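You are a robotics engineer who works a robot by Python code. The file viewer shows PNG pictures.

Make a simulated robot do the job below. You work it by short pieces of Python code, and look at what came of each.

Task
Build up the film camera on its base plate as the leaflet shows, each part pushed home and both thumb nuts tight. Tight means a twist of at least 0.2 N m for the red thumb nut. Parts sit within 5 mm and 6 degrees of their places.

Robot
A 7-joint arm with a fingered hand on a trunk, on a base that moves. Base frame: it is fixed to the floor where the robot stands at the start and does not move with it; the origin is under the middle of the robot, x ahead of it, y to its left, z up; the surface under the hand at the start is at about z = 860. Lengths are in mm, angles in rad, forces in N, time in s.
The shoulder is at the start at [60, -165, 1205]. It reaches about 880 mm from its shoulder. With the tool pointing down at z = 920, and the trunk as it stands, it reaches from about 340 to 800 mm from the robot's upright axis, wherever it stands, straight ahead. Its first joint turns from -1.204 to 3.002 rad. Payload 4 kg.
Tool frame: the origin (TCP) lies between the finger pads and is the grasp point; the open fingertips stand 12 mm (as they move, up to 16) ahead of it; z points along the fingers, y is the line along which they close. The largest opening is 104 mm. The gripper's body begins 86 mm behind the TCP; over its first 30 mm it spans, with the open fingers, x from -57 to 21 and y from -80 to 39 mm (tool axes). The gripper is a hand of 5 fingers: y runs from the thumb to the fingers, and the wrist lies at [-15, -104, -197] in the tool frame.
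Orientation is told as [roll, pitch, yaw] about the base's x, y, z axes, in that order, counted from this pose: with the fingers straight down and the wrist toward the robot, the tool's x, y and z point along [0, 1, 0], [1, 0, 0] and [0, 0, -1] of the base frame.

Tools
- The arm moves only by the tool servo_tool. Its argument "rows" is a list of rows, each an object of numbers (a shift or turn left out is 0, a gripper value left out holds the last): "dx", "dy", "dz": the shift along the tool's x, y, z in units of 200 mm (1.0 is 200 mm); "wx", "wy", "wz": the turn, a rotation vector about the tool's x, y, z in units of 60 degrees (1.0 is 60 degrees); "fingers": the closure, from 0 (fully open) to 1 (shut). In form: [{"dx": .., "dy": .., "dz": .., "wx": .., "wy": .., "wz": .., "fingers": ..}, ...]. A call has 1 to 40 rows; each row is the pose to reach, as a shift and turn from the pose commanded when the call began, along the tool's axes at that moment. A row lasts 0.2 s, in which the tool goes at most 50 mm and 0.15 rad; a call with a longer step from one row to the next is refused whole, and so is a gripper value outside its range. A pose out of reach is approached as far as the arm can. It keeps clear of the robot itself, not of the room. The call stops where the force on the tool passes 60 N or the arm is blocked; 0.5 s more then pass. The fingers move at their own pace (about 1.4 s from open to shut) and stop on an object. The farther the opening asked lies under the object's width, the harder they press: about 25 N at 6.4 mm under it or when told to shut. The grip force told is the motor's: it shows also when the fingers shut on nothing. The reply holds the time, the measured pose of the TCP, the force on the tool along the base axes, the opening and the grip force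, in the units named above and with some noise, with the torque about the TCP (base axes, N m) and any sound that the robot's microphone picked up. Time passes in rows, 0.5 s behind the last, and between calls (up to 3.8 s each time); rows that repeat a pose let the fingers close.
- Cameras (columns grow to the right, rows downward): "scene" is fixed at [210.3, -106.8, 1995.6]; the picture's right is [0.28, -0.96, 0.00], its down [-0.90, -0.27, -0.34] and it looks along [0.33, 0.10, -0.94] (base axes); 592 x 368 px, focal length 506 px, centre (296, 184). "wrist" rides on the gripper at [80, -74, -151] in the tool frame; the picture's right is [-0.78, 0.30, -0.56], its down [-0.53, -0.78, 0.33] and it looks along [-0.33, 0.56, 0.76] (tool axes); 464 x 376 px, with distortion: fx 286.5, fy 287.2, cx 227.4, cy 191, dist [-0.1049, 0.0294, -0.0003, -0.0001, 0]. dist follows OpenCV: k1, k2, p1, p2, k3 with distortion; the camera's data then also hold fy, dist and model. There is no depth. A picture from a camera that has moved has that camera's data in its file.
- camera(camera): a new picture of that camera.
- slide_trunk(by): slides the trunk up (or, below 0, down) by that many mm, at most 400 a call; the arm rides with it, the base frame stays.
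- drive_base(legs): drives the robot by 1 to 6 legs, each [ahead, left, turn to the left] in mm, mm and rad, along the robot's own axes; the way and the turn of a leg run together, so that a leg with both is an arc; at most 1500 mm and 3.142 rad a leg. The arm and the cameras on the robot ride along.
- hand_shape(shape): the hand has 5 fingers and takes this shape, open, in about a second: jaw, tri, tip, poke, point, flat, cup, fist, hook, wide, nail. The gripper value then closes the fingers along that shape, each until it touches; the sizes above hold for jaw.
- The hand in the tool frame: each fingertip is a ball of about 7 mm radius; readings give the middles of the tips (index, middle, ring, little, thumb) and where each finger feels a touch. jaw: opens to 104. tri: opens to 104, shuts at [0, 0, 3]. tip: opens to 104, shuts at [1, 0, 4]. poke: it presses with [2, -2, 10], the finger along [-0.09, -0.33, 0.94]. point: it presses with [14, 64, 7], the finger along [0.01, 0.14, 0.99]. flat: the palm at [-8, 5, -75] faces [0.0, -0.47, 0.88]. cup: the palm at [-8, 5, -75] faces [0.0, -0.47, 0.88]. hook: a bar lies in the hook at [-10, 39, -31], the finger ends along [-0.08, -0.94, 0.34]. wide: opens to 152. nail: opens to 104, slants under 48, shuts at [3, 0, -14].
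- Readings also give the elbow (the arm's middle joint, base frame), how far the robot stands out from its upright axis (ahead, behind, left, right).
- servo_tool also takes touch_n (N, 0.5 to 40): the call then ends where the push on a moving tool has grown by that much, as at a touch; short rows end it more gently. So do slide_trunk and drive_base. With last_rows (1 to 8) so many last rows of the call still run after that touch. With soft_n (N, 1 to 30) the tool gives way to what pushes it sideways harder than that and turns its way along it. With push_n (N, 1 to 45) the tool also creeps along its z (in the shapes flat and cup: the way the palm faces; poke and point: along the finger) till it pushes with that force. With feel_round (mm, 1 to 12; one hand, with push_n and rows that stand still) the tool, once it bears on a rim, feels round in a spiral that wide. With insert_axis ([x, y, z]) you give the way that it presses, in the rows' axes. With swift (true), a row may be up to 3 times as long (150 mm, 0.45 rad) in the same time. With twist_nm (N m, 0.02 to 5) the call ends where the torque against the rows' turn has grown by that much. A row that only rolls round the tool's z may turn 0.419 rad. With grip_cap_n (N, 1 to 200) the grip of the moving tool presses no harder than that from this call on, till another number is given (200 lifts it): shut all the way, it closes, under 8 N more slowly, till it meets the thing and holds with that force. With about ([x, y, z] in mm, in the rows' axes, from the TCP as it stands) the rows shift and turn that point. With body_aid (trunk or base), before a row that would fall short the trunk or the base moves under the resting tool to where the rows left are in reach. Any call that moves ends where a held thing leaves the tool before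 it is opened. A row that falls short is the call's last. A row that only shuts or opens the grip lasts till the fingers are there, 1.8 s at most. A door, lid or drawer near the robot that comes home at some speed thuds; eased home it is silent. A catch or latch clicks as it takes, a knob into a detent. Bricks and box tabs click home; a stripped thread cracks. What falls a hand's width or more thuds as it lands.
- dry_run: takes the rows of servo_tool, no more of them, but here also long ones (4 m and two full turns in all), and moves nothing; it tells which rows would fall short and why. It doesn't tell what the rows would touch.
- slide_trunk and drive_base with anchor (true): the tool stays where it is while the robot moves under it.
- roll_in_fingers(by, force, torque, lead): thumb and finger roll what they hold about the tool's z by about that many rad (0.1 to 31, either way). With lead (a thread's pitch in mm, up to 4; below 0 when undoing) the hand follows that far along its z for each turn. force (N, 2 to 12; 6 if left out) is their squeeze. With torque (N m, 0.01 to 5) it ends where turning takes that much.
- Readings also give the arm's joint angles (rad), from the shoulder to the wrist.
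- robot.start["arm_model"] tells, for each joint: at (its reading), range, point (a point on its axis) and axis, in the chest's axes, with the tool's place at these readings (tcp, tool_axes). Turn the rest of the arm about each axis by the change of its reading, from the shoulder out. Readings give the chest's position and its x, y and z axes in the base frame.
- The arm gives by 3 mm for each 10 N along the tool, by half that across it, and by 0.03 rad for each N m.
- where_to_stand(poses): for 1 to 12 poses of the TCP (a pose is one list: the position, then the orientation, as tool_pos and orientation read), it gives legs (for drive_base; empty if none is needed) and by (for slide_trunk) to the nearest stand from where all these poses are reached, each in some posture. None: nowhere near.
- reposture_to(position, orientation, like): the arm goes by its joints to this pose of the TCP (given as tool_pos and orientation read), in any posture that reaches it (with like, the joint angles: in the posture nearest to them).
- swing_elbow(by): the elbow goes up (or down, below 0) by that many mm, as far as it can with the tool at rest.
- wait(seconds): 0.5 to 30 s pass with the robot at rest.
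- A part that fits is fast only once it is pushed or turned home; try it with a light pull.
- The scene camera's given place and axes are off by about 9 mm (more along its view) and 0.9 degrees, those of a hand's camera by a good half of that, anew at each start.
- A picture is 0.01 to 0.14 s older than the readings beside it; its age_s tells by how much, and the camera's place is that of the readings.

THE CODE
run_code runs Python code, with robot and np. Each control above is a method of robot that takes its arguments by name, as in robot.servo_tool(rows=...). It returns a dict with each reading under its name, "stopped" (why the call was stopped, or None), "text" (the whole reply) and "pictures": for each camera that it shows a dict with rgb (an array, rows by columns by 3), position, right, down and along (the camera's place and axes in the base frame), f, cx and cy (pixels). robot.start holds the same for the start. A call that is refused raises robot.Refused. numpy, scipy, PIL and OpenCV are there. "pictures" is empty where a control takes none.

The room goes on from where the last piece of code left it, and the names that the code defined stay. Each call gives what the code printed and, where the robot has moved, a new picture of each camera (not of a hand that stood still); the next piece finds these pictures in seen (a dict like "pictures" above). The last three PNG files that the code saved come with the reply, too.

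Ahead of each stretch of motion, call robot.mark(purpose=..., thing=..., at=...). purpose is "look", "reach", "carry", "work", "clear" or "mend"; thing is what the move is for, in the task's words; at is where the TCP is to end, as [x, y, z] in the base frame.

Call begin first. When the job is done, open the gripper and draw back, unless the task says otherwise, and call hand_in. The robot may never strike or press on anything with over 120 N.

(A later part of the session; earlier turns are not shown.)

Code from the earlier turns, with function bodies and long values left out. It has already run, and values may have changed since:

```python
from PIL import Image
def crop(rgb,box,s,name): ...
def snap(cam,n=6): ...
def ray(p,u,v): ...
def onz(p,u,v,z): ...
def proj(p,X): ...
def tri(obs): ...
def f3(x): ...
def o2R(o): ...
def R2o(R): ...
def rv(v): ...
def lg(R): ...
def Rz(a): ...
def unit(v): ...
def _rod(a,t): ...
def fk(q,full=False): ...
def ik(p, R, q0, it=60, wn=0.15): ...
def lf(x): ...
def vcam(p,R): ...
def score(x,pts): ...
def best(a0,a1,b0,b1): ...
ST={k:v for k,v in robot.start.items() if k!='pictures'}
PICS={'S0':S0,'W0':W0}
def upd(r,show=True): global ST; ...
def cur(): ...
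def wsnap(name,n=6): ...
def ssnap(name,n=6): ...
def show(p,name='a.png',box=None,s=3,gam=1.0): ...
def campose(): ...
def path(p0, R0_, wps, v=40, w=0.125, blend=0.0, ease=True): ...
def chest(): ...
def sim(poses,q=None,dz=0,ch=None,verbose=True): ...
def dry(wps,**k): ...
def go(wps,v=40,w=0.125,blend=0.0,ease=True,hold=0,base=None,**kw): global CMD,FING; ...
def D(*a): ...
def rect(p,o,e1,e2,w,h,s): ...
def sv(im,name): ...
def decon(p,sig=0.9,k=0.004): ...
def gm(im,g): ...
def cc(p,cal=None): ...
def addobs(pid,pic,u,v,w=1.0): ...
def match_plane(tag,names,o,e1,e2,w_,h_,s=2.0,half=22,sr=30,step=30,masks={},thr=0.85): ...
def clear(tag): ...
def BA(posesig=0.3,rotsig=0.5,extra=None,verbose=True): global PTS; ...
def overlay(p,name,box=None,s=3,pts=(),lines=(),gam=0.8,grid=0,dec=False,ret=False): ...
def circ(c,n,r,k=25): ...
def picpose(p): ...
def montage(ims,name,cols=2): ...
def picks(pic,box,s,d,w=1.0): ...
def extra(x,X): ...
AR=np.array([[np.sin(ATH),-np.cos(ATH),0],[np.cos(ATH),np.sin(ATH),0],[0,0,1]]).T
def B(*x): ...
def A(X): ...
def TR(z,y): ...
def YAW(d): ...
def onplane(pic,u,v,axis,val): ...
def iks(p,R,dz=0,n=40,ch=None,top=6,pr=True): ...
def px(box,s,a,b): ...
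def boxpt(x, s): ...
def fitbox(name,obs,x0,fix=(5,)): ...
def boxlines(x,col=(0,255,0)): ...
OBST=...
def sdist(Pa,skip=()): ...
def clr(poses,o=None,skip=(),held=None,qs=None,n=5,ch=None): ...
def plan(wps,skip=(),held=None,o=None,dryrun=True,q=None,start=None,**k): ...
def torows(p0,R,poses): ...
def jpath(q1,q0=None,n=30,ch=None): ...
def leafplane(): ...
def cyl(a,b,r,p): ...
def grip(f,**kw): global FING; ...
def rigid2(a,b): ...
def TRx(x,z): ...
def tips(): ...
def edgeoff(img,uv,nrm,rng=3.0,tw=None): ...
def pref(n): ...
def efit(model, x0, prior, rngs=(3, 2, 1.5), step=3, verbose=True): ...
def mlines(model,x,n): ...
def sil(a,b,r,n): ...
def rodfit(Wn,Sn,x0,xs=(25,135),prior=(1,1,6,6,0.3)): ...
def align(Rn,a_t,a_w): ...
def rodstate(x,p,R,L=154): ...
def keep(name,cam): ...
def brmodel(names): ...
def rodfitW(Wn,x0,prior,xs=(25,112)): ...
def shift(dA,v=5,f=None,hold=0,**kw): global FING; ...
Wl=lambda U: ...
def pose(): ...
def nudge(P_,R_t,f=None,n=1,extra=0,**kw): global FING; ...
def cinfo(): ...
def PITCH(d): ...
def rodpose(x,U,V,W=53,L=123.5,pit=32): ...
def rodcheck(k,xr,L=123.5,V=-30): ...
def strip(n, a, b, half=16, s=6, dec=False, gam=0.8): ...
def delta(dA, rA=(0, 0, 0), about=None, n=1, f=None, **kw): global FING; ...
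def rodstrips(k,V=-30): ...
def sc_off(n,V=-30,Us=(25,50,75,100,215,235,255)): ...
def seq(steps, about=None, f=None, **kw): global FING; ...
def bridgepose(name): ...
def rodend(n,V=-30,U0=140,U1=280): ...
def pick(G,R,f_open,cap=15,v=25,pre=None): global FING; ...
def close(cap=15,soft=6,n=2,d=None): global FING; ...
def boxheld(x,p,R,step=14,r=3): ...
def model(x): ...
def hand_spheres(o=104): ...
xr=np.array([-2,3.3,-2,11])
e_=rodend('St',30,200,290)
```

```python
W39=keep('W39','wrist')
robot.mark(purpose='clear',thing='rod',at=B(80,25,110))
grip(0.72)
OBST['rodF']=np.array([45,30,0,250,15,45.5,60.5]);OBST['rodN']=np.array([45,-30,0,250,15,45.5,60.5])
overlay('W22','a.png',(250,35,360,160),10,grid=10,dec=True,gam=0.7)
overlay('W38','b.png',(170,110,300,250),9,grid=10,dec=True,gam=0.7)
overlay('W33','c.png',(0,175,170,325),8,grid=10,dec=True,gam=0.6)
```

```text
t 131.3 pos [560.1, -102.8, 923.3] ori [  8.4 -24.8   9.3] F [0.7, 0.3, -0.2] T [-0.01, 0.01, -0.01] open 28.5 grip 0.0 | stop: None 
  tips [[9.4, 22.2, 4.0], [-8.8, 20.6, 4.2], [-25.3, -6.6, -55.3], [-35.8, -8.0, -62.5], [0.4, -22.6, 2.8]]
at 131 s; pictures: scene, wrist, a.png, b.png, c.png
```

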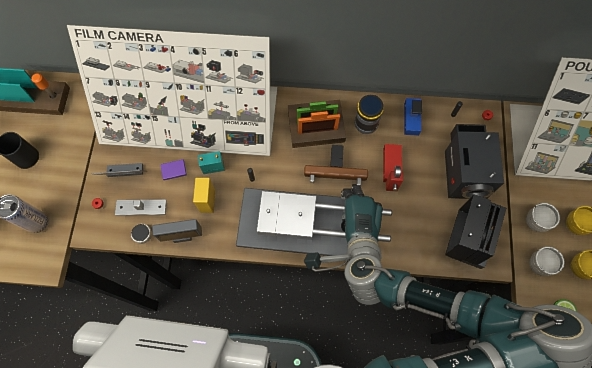

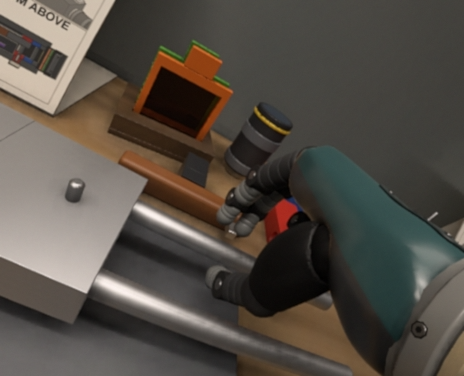

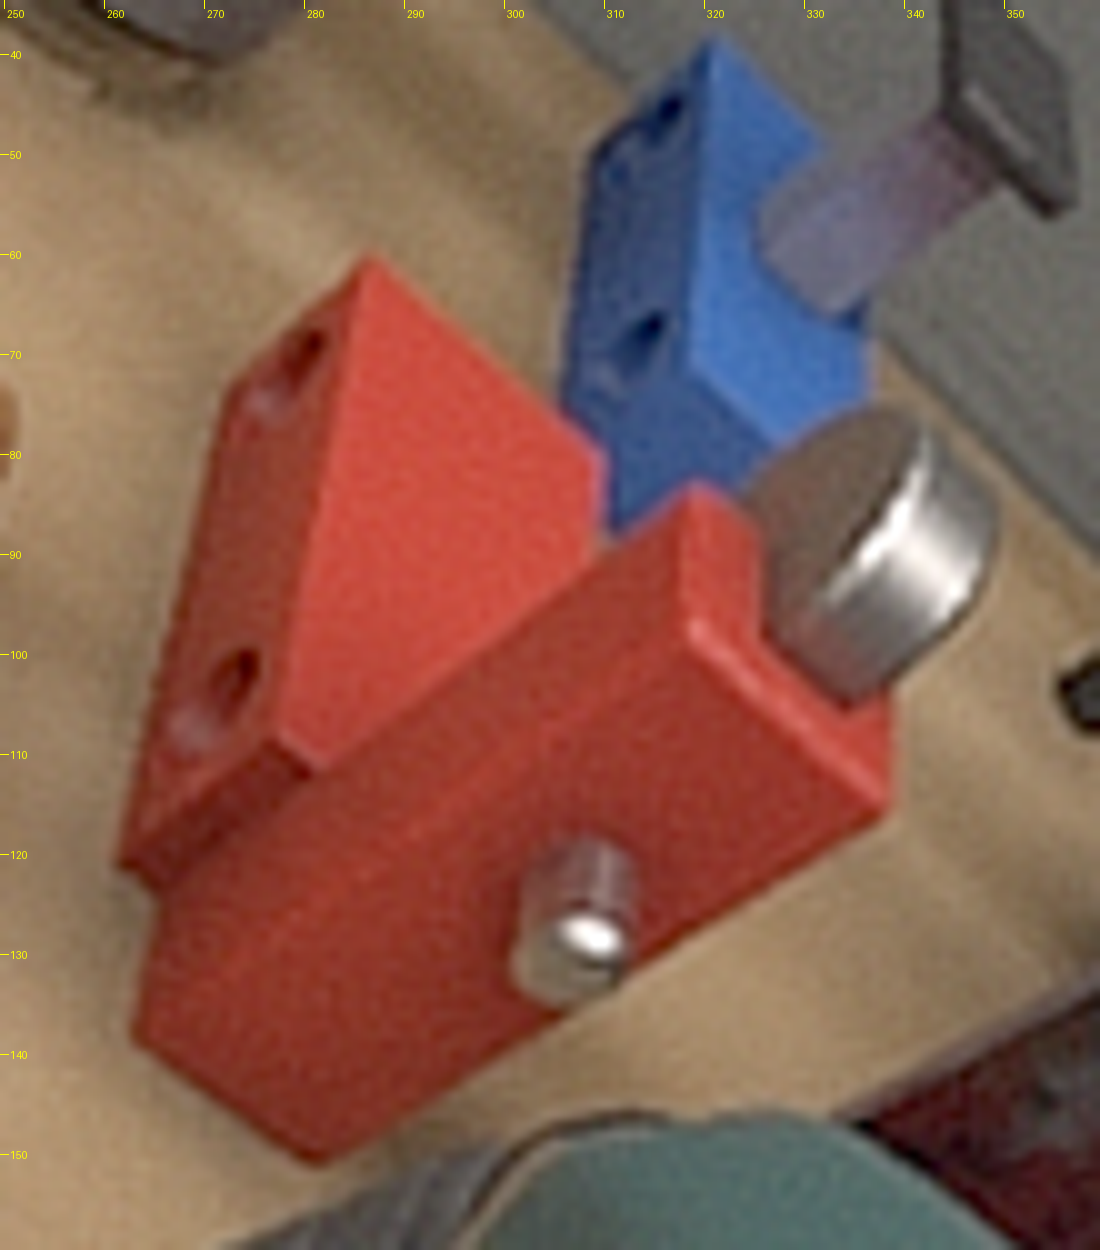

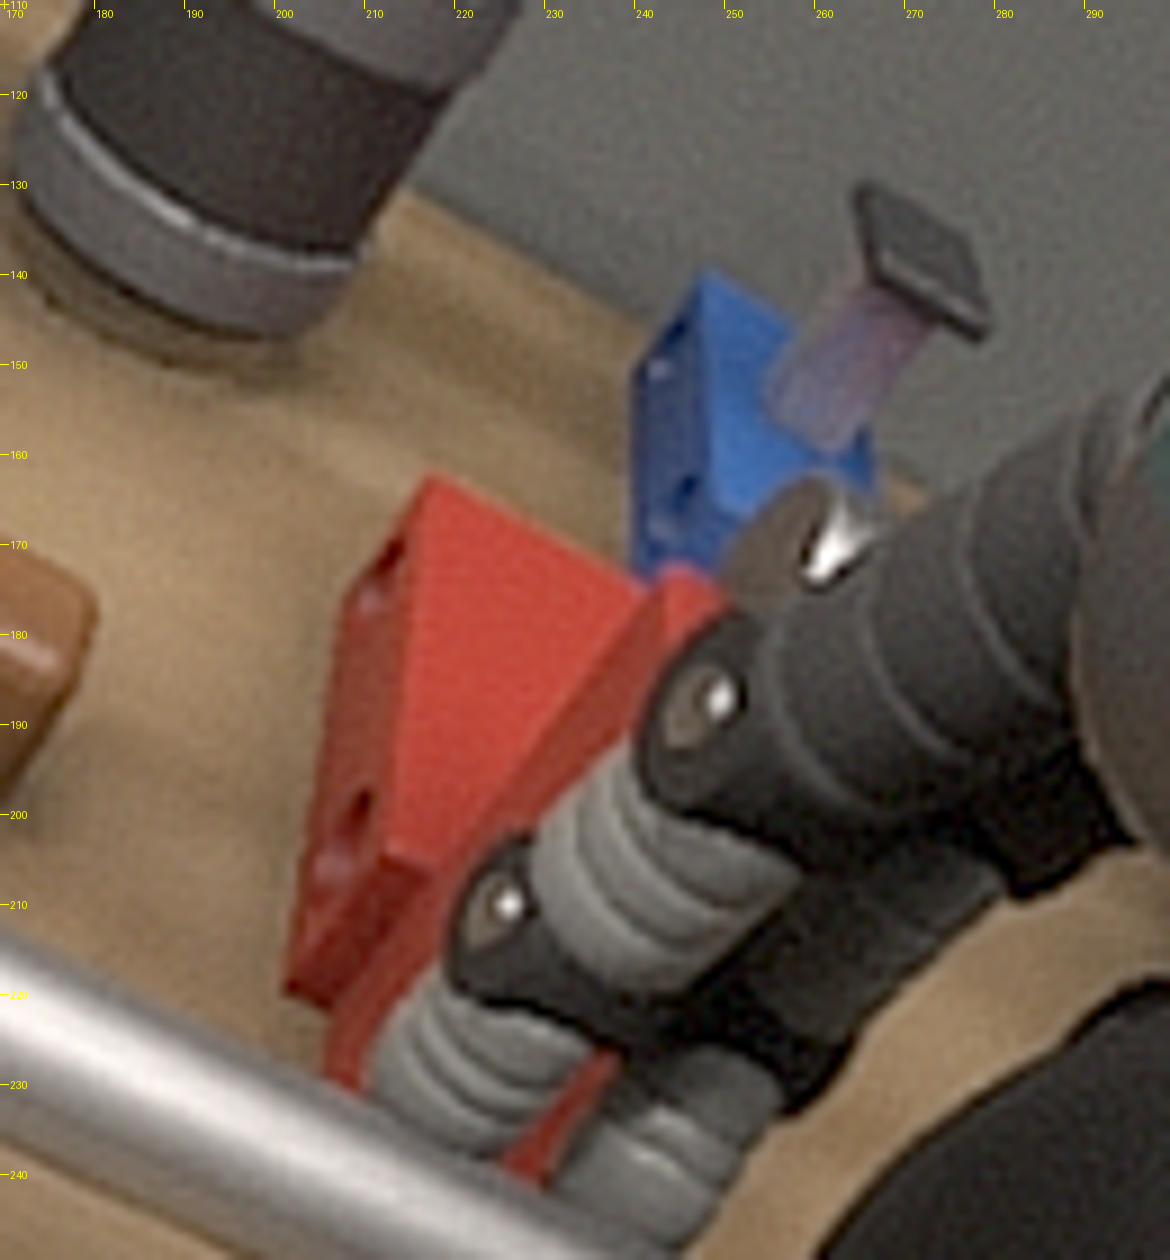

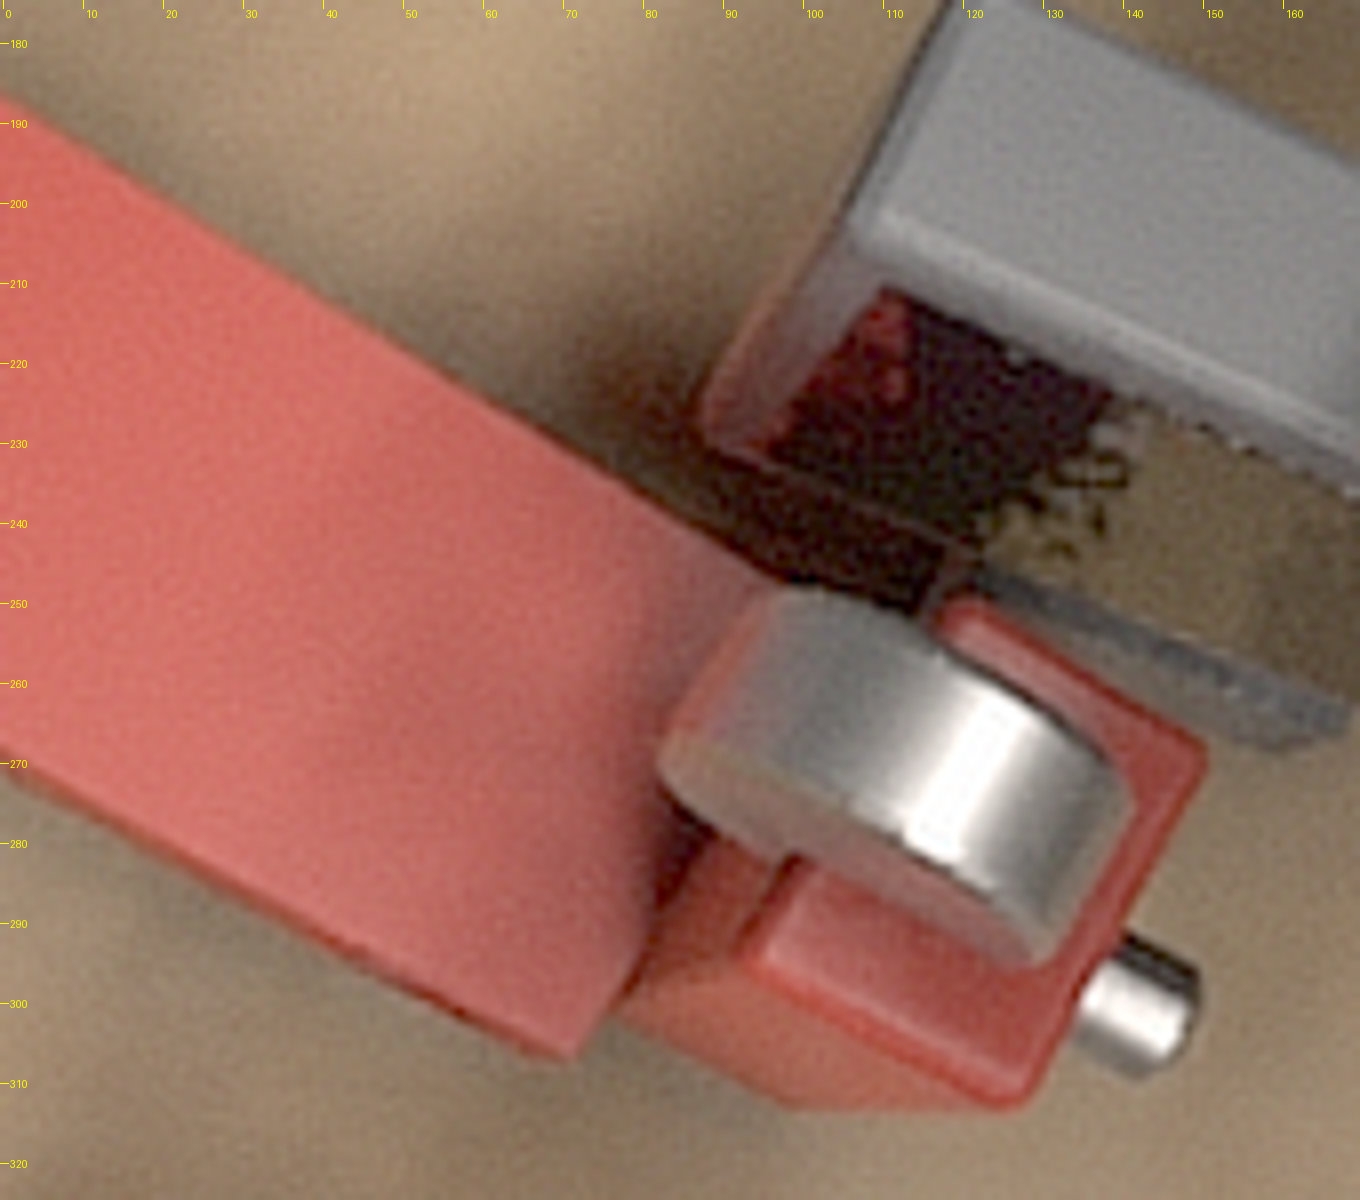

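```python
import inspect
ssnap('S40',4); wsnap('W40',4)
overlay('S40','a.png',s=3)
overlay('W40','b.png',s=3)
overlay('W22','c.png',s=3)
for k in PICS:
    if k[0]=='W':
        p,R=picpose(k);print(k,np.round(A(PICS[k]['position'])),np.round(AR.T@np.array(PICS[k]['along']),2))
```

```text
W0 [  87. -147.  471.] [ 0.4  0.5 -0.8]
W1 [ 25. -32. 473.] [ 0.3  0.6 -0.8]
W2 [-84. -53. 397.] [ 0.2  0.7 -0.7]
W3 [-189.    1.  310.] [ 0.1  0.9 -0.4]
W4 [-382.  -12.  290.] [ 0.1  0.9 -0.5]
W5 [-132.  142.  406.] [-0.5 -0.1 -0.8]
W6 [ 79.  69. 104.] [-0.7  0.6  0.3]
W7 [ 56. 162.  78.] [-0.7  0.6  0.3]
W8 [ 56. 164.  82.] [-0.7  0.6  0.3]
W9 [ 56. 165.  82.] [-0.7  0.6  0.3]
W10 [ 58. 166.  81.] [-0.7  0.6  0.3]
W11 [ 47. 139.  72.] [-0.7  0.6  0.4]
W12 [ 48. 141.  72.] [-0.7  0.6  0.4]
W13 [ 29. 119. 222.] [-0.5  0.8  0.4]
W14 [ 155. -102.  302.] [-0.   0.7 -0.8]
W15 [  71. -108.  212.] [ 0.4  0.6 -0.7]
W16 [  71. -108.  212.] [ 0.4  0.6 -0.7]
W17 [  75. -112.  211.] [ 0.3  0.6 -0.8]
W18 [  71. -113.  172.] [ 0.3  0.6 -0.8]
W19 [  71. -113.  172.] [ 0.3  0.6 -0.8]
W20 [  45. -102.  205.] [ 0.4  0.6 -0.8]
W21 [  38. -101.  203.] [ 0.3  0.6 -0.8]
W22 [  62. -103.  168.] [ 0.3  0.6 -0.8]
W23 [  88. -108.  175.] [ 0.3  0.6 -0.8]
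W24 [  88. -108.  175.] [ 0.3  0.6 -0.8]
W25 [  46. -175.  144.] [ 0.3  0.9 -0.4]
W26 [  39. -170.  145.] [ 0.4  0.8 -0.3]
W27 [  40. -173.  144.] [ 0.4  0.9 -0.3]
W28 [  37. -171.  145.] [ 0.4  0.9 -0.3]
W29 [  35. -169.  148.] [ 0.4  0.9 -0.4]
W30 [  28. -169.  143.] [ 0.4  0.8 -0.3]
W31 [ -50. -169.  144.] [ 0.4  0.8 -0.3]
W32 [144. 133. 271.] [ 0.6 -0.3 -0.8]
W33 [147. 131. 218.] [ 0.6 -0.3 -0.8]
W34 [-335. -124.  218.] [ 0.3  0.6 -0.8]
W35 [ 95. 105. 108.] [-0.6  0.7  0.3]
W36 [ 95. 145.  76.] [-0.6  0.7  0.3]
W37 [  95. -102.  164.] [ 0.3  0.8 -0.5]
W38 [  95. -103.  174.] [ 0.2  0.8 -0.5]
W39 [   7. -104.  174.] [ 0.2  0.8 -0.5]
W40 [   8. -105.  175.] [ 0.2  0.8 -0.5]
at 131 s; pictures: a.png, b.png, c.png
```

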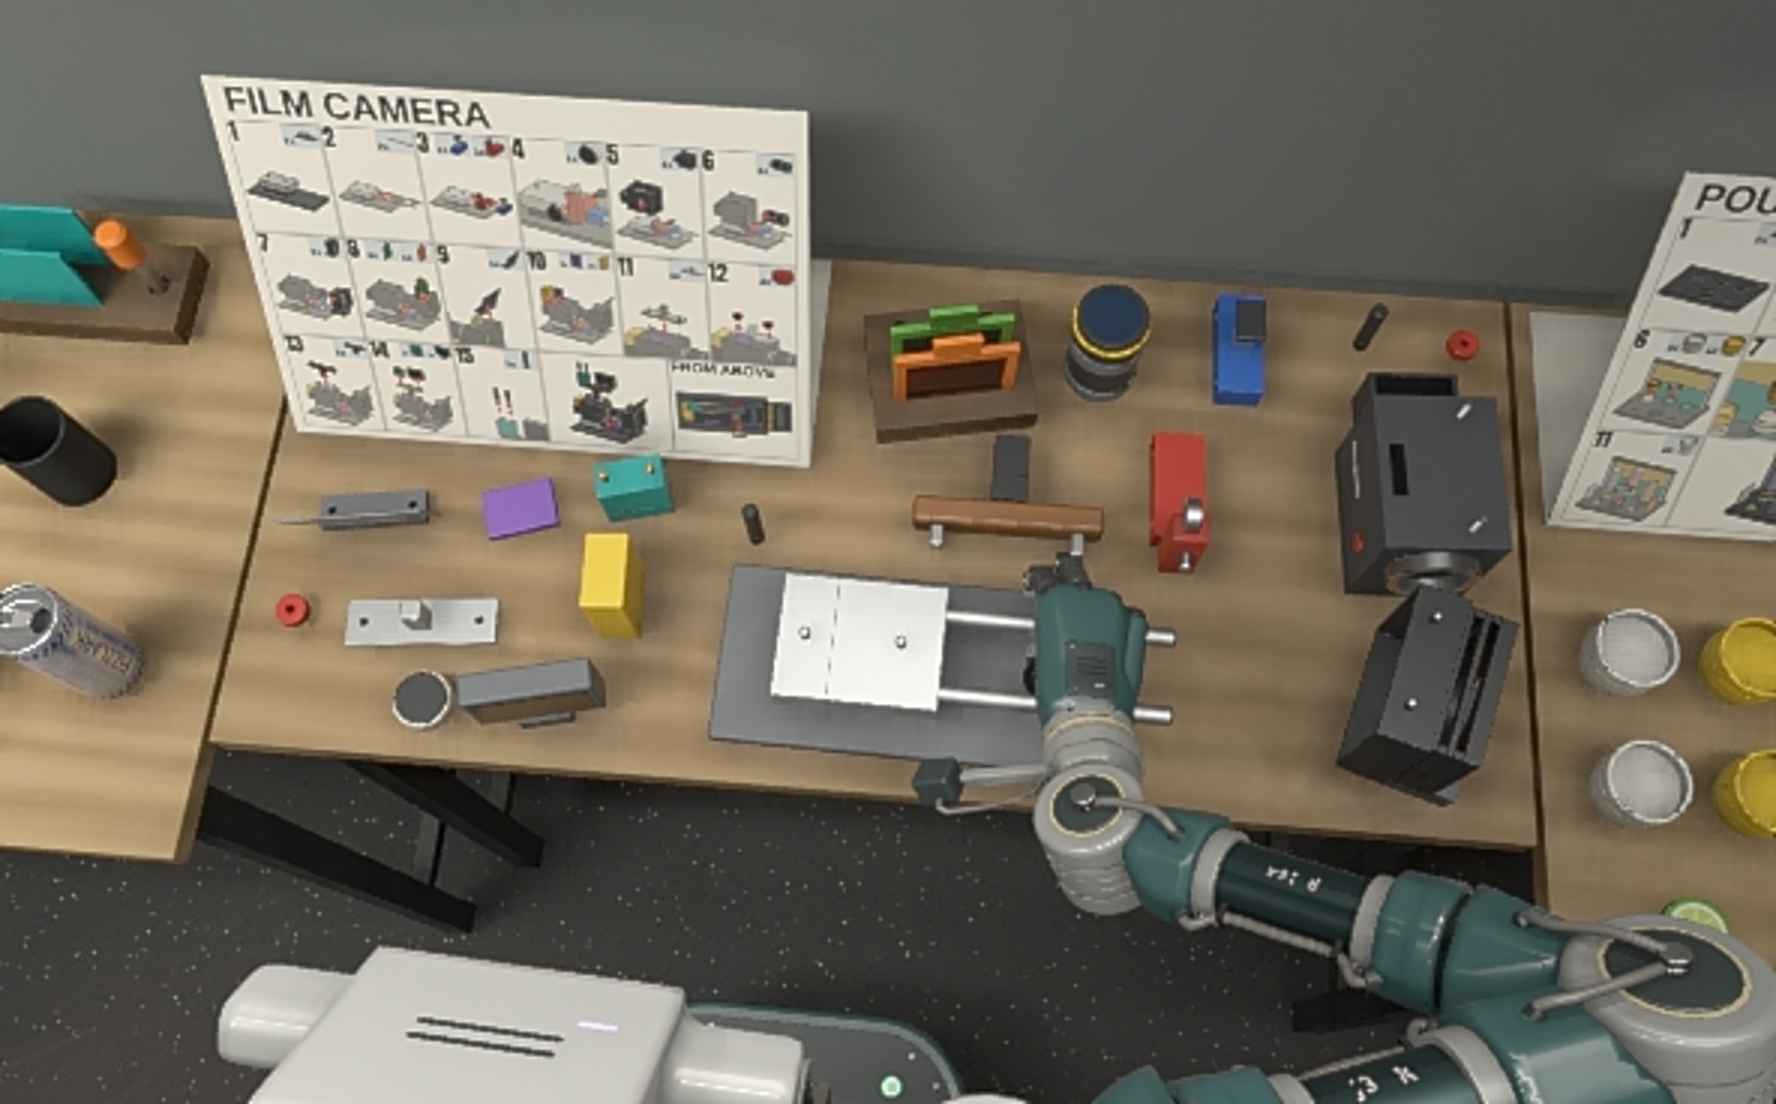

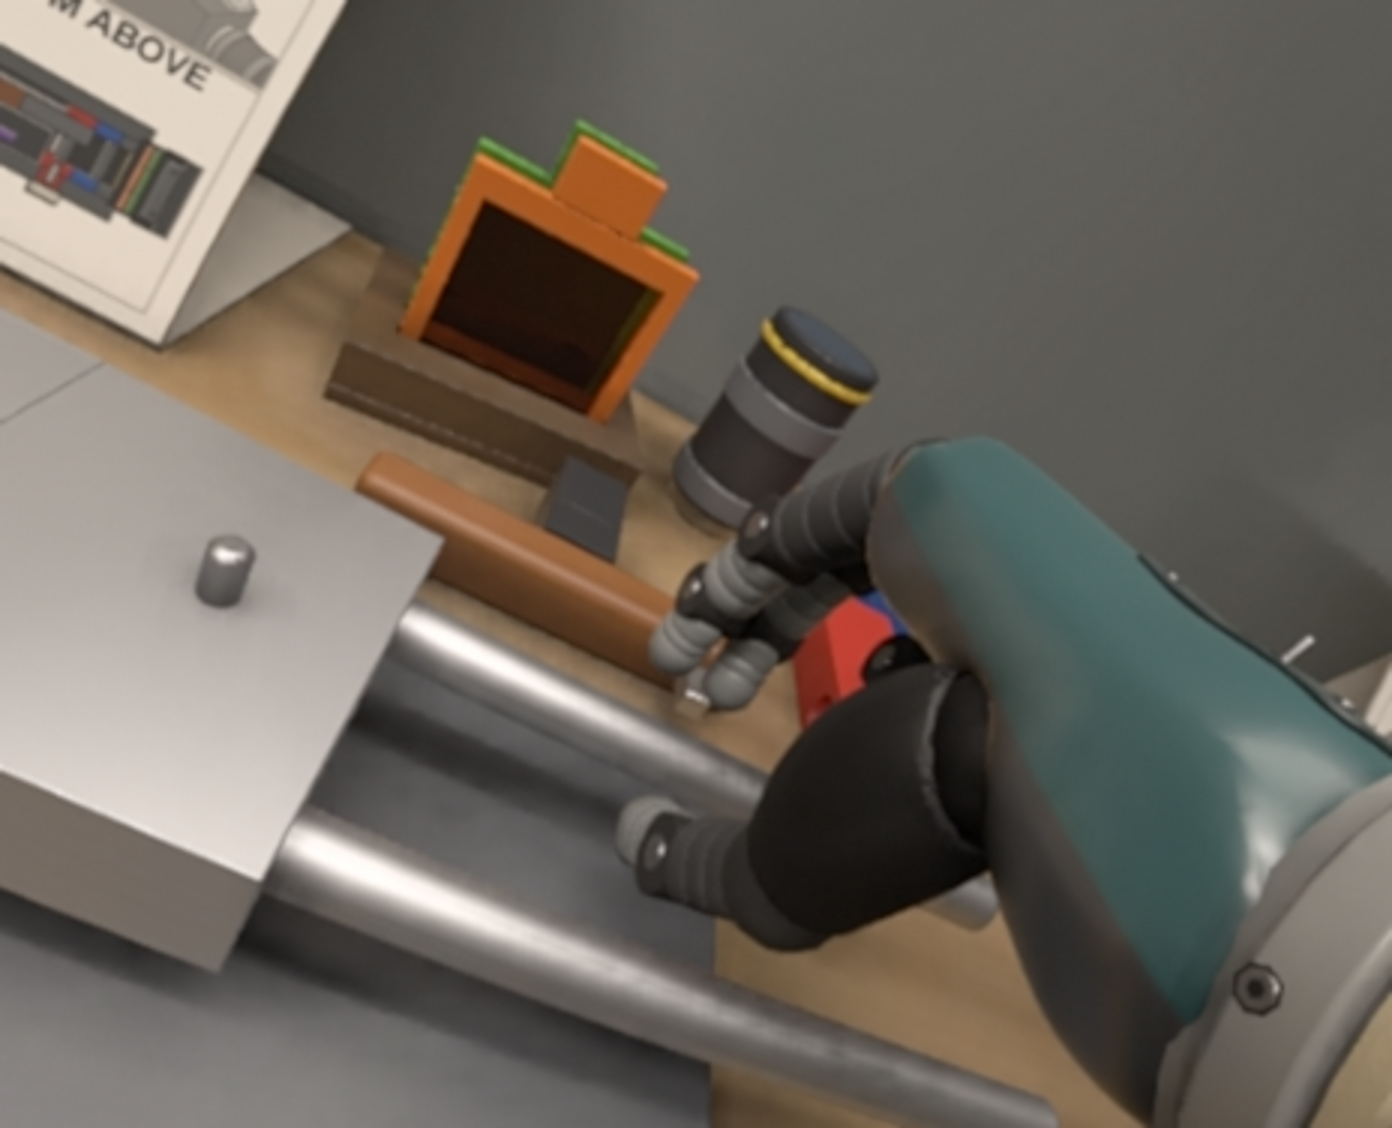

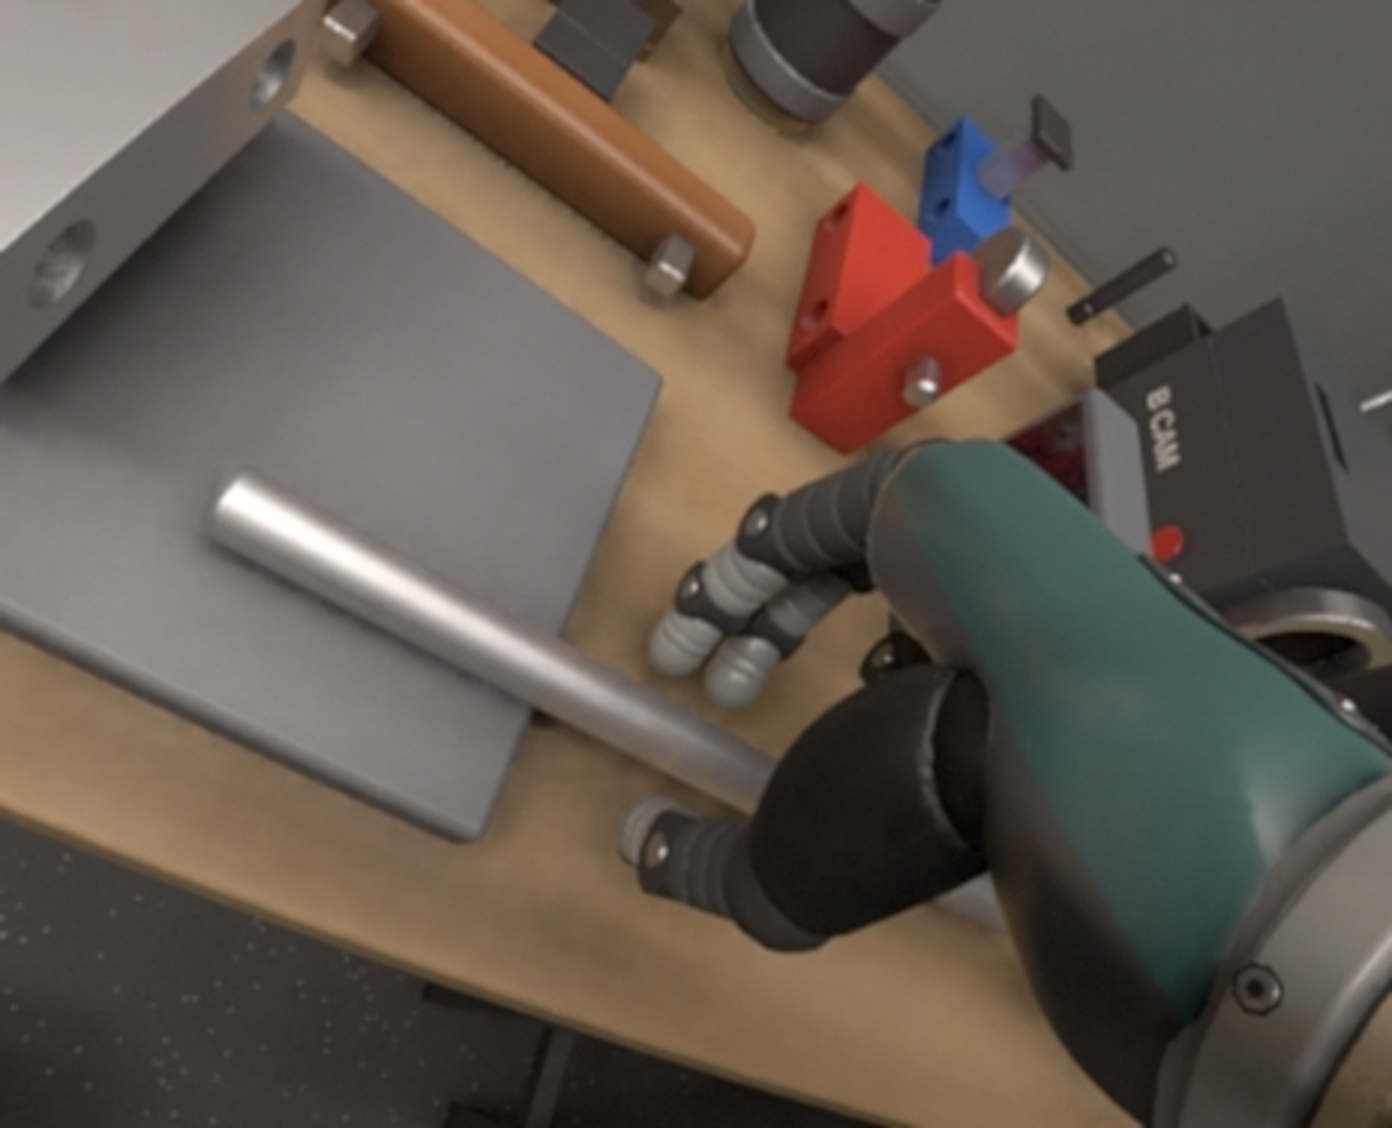

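```python
overlay('W3','a.png',s=4,dec=True,gam=1.0)
overlay('W4','b.png',s=4,dec=True,gam=1.0)
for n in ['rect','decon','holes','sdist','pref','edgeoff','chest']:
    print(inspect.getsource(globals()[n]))
```

```text
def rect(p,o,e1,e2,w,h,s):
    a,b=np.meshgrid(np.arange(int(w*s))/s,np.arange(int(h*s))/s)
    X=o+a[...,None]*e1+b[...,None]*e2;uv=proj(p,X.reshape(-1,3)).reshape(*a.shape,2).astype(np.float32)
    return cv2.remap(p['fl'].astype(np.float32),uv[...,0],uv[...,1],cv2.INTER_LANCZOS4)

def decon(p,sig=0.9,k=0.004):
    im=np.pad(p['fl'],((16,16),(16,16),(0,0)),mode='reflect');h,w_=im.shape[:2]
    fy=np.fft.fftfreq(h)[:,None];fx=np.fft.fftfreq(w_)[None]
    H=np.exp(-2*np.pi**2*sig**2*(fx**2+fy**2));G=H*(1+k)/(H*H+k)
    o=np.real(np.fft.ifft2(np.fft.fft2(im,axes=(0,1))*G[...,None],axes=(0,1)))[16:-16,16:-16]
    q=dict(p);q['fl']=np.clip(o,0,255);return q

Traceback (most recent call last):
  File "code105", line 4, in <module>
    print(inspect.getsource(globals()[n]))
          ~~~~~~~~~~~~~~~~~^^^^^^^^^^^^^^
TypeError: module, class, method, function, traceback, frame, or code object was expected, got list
at 131 s; pictures: a.png, b.png
```

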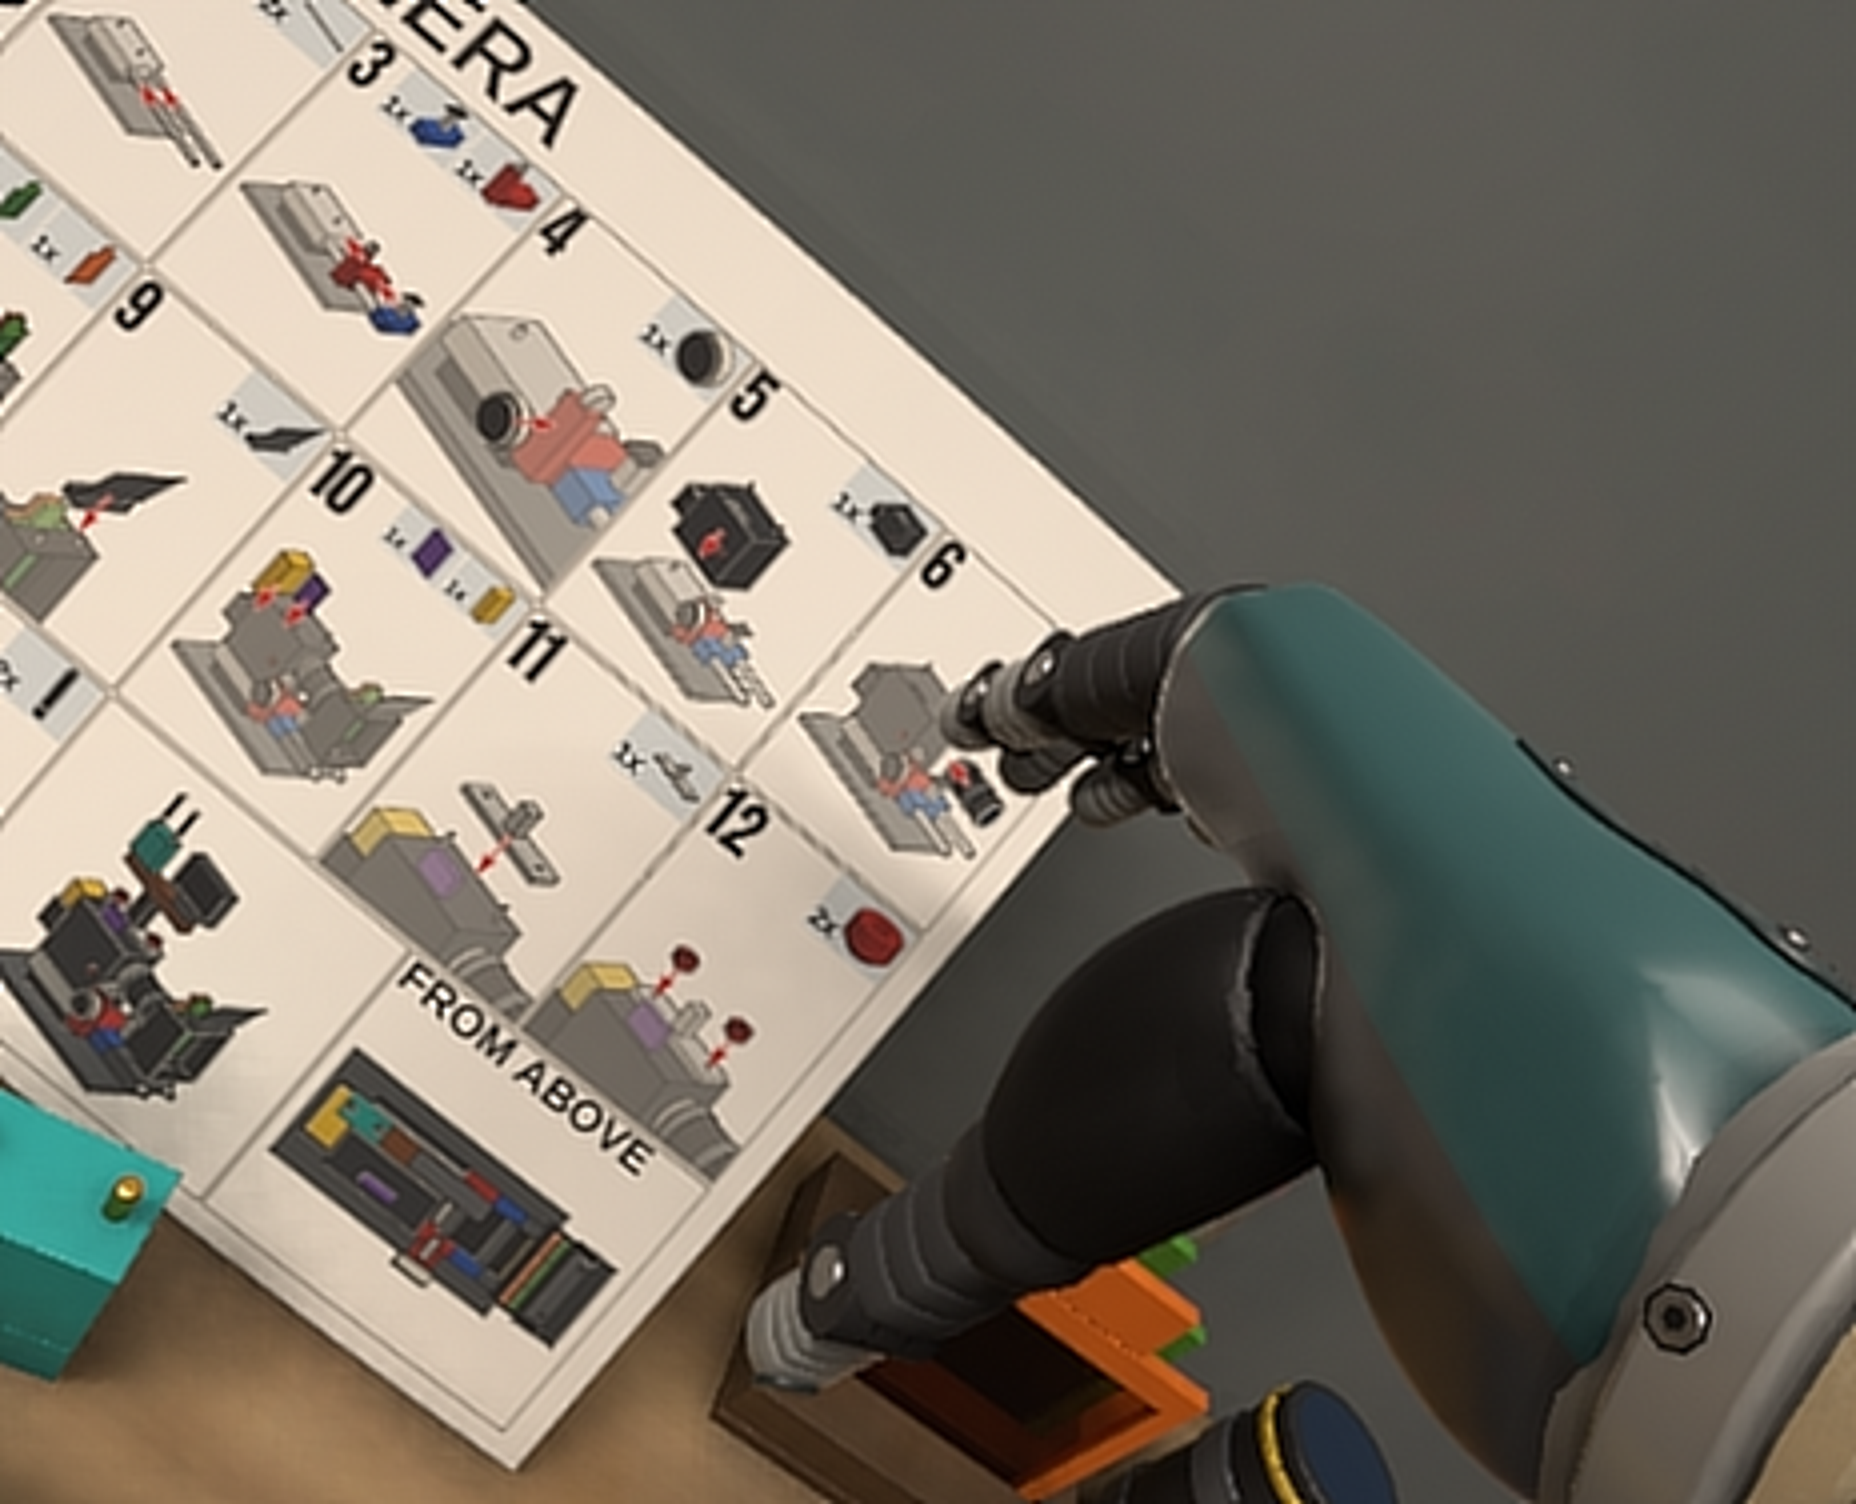

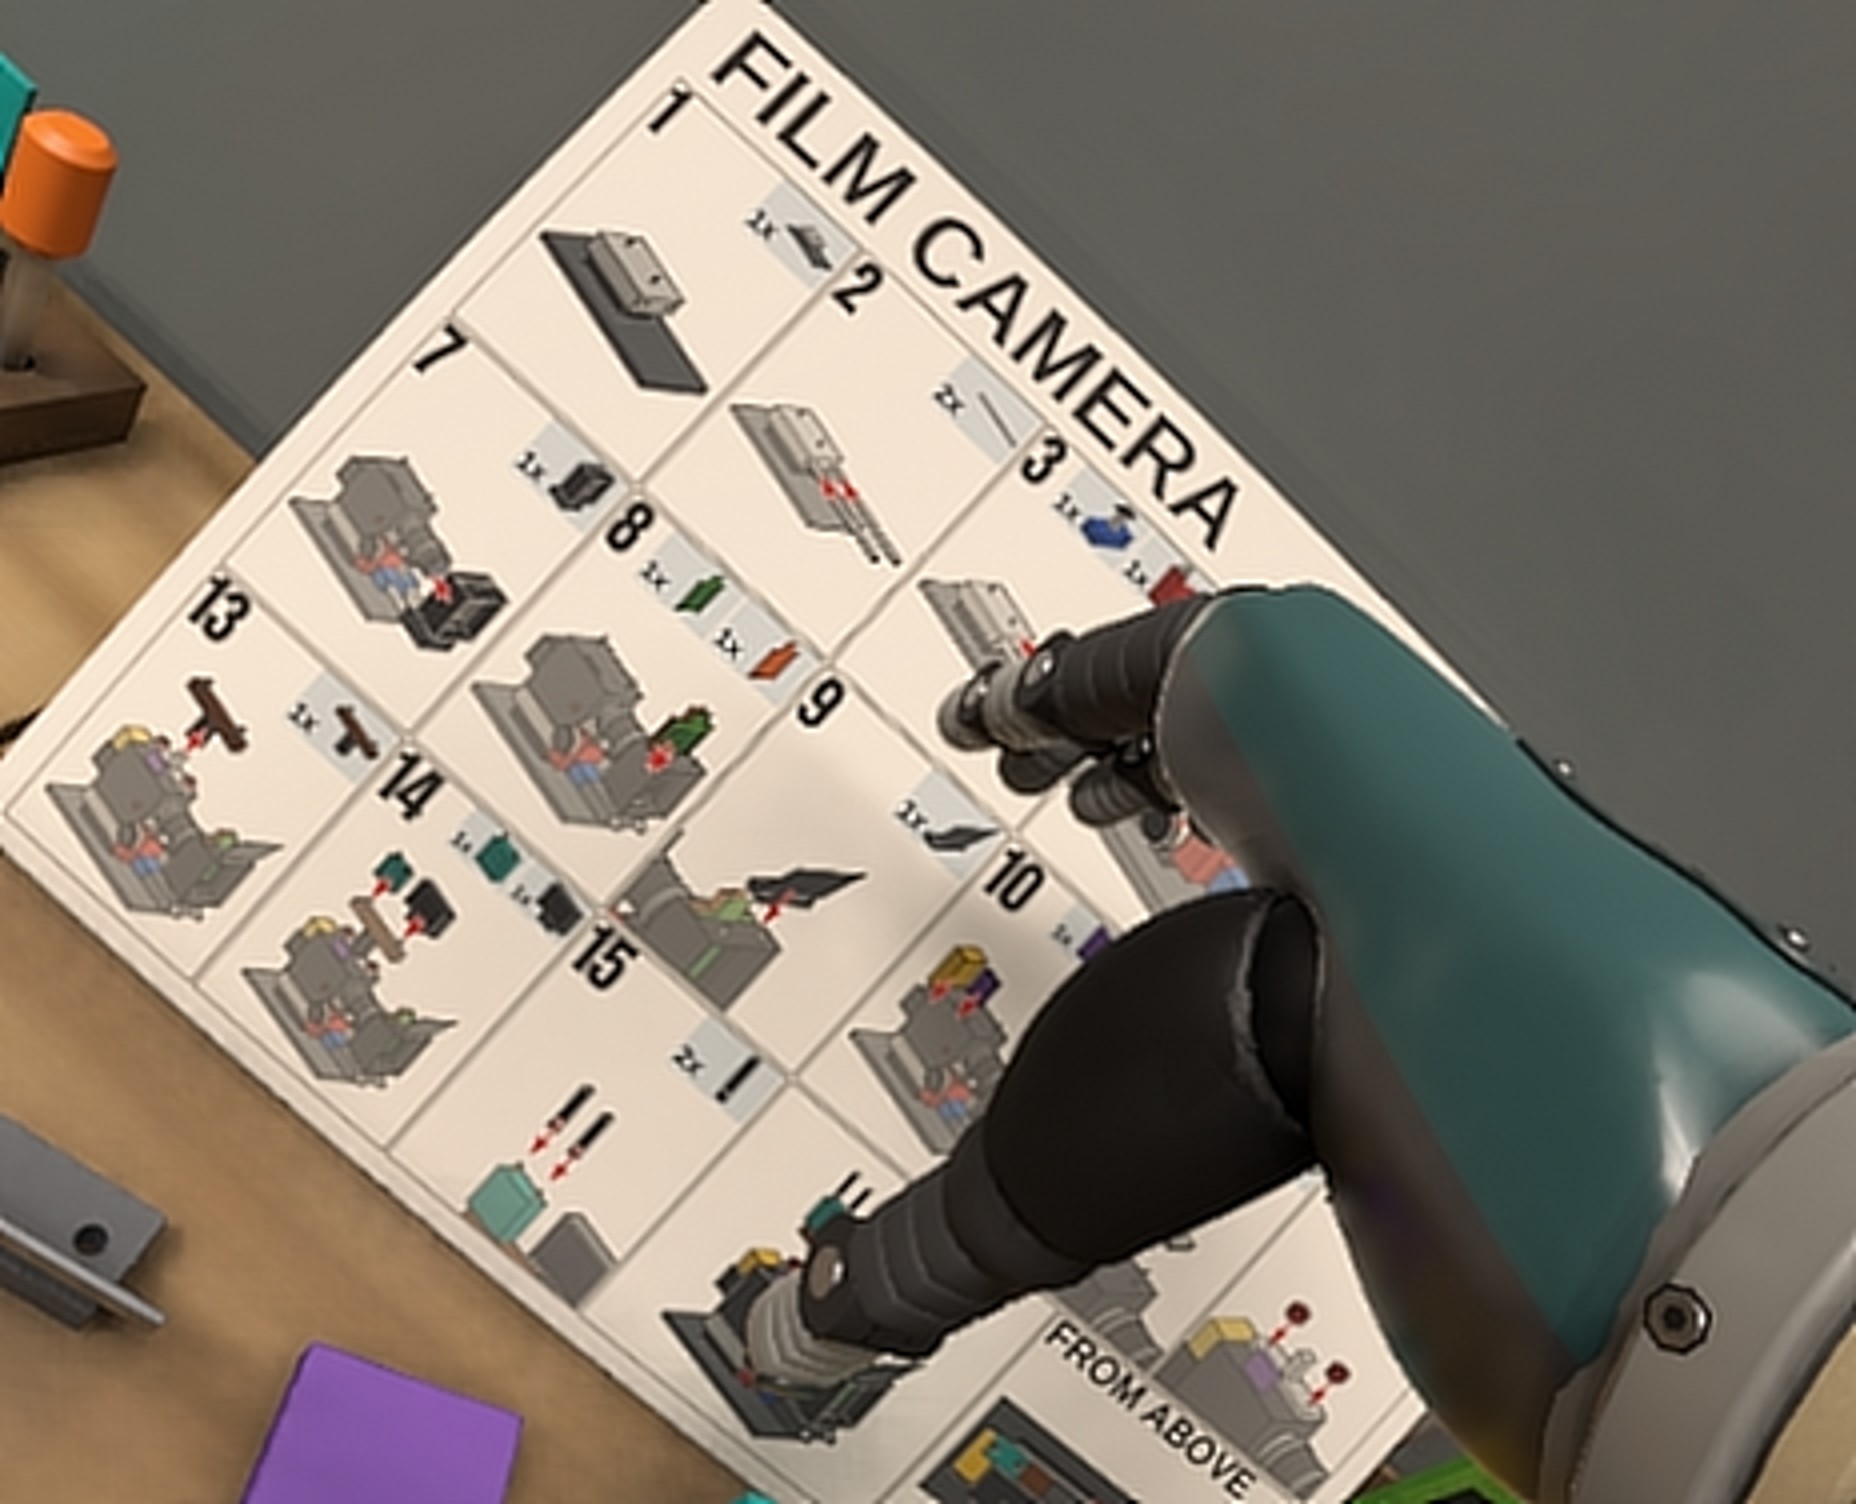

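```python
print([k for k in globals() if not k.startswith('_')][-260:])
p=decon(cc('W3'),0.85,0.006)
# plane of the leaflet
e1=AR@YAW(2.3)@np.array([1,0,0]);up=AR@YAW(2.3)@np.array([0,np.sin(np.radians(30)),np.cos(np.radians(30))])
c0=B(onplane('W3',515/4,1470/4,2,0));print(A(c0))
im=rect(p,c0-e1*110+up*85,e1,-up,115,85,16)
Image.fromarray(np.clip(im*1.1,0,255).astype(np.uint8)).save('a.png')
im=rect(p,c0-e1*270+up*260,e1,-up,270,180,7)
Image.fromarray(np.clip(im*1.1,0,255).astype(np.uint8)).save('b.png')
```

```text
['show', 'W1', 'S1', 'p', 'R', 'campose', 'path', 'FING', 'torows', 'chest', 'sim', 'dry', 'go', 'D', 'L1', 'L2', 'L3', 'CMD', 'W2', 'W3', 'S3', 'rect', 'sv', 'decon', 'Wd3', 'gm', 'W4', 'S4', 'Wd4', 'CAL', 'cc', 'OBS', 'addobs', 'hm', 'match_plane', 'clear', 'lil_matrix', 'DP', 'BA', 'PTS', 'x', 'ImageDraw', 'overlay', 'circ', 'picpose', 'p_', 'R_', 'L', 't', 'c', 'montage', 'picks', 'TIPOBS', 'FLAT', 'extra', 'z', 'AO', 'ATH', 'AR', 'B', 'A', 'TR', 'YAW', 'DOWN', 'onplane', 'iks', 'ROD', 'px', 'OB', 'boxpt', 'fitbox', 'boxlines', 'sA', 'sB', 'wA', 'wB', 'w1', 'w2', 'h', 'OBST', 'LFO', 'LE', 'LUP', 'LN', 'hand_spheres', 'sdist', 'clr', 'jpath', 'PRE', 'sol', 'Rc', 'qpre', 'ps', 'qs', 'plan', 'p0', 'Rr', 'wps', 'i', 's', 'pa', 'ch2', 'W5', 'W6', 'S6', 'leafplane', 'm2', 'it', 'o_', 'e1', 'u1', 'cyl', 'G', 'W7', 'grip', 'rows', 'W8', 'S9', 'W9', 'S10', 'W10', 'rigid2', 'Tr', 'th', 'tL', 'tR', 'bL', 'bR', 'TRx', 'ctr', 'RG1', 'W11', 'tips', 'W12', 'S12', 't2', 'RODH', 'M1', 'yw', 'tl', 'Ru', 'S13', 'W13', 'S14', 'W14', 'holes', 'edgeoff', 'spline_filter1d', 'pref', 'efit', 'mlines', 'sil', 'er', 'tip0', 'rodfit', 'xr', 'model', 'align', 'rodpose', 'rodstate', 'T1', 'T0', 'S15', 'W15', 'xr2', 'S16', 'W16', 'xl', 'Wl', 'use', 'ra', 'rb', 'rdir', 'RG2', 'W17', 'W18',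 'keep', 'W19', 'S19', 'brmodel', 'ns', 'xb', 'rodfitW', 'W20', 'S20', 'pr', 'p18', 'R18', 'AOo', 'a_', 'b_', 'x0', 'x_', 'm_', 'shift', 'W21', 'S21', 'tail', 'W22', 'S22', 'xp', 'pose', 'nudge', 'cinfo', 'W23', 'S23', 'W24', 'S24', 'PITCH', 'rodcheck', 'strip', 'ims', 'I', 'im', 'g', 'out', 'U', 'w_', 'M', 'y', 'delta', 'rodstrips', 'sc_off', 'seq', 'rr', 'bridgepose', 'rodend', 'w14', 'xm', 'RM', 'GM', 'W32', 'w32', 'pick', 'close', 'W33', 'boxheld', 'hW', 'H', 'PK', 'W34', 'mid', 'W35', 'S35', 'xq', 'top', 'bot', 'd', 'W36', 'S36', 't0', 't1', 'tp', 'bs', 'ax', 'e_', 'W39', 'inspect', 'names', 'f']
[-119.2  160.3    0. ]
at 131 s; pictures: a.png, b.png
```

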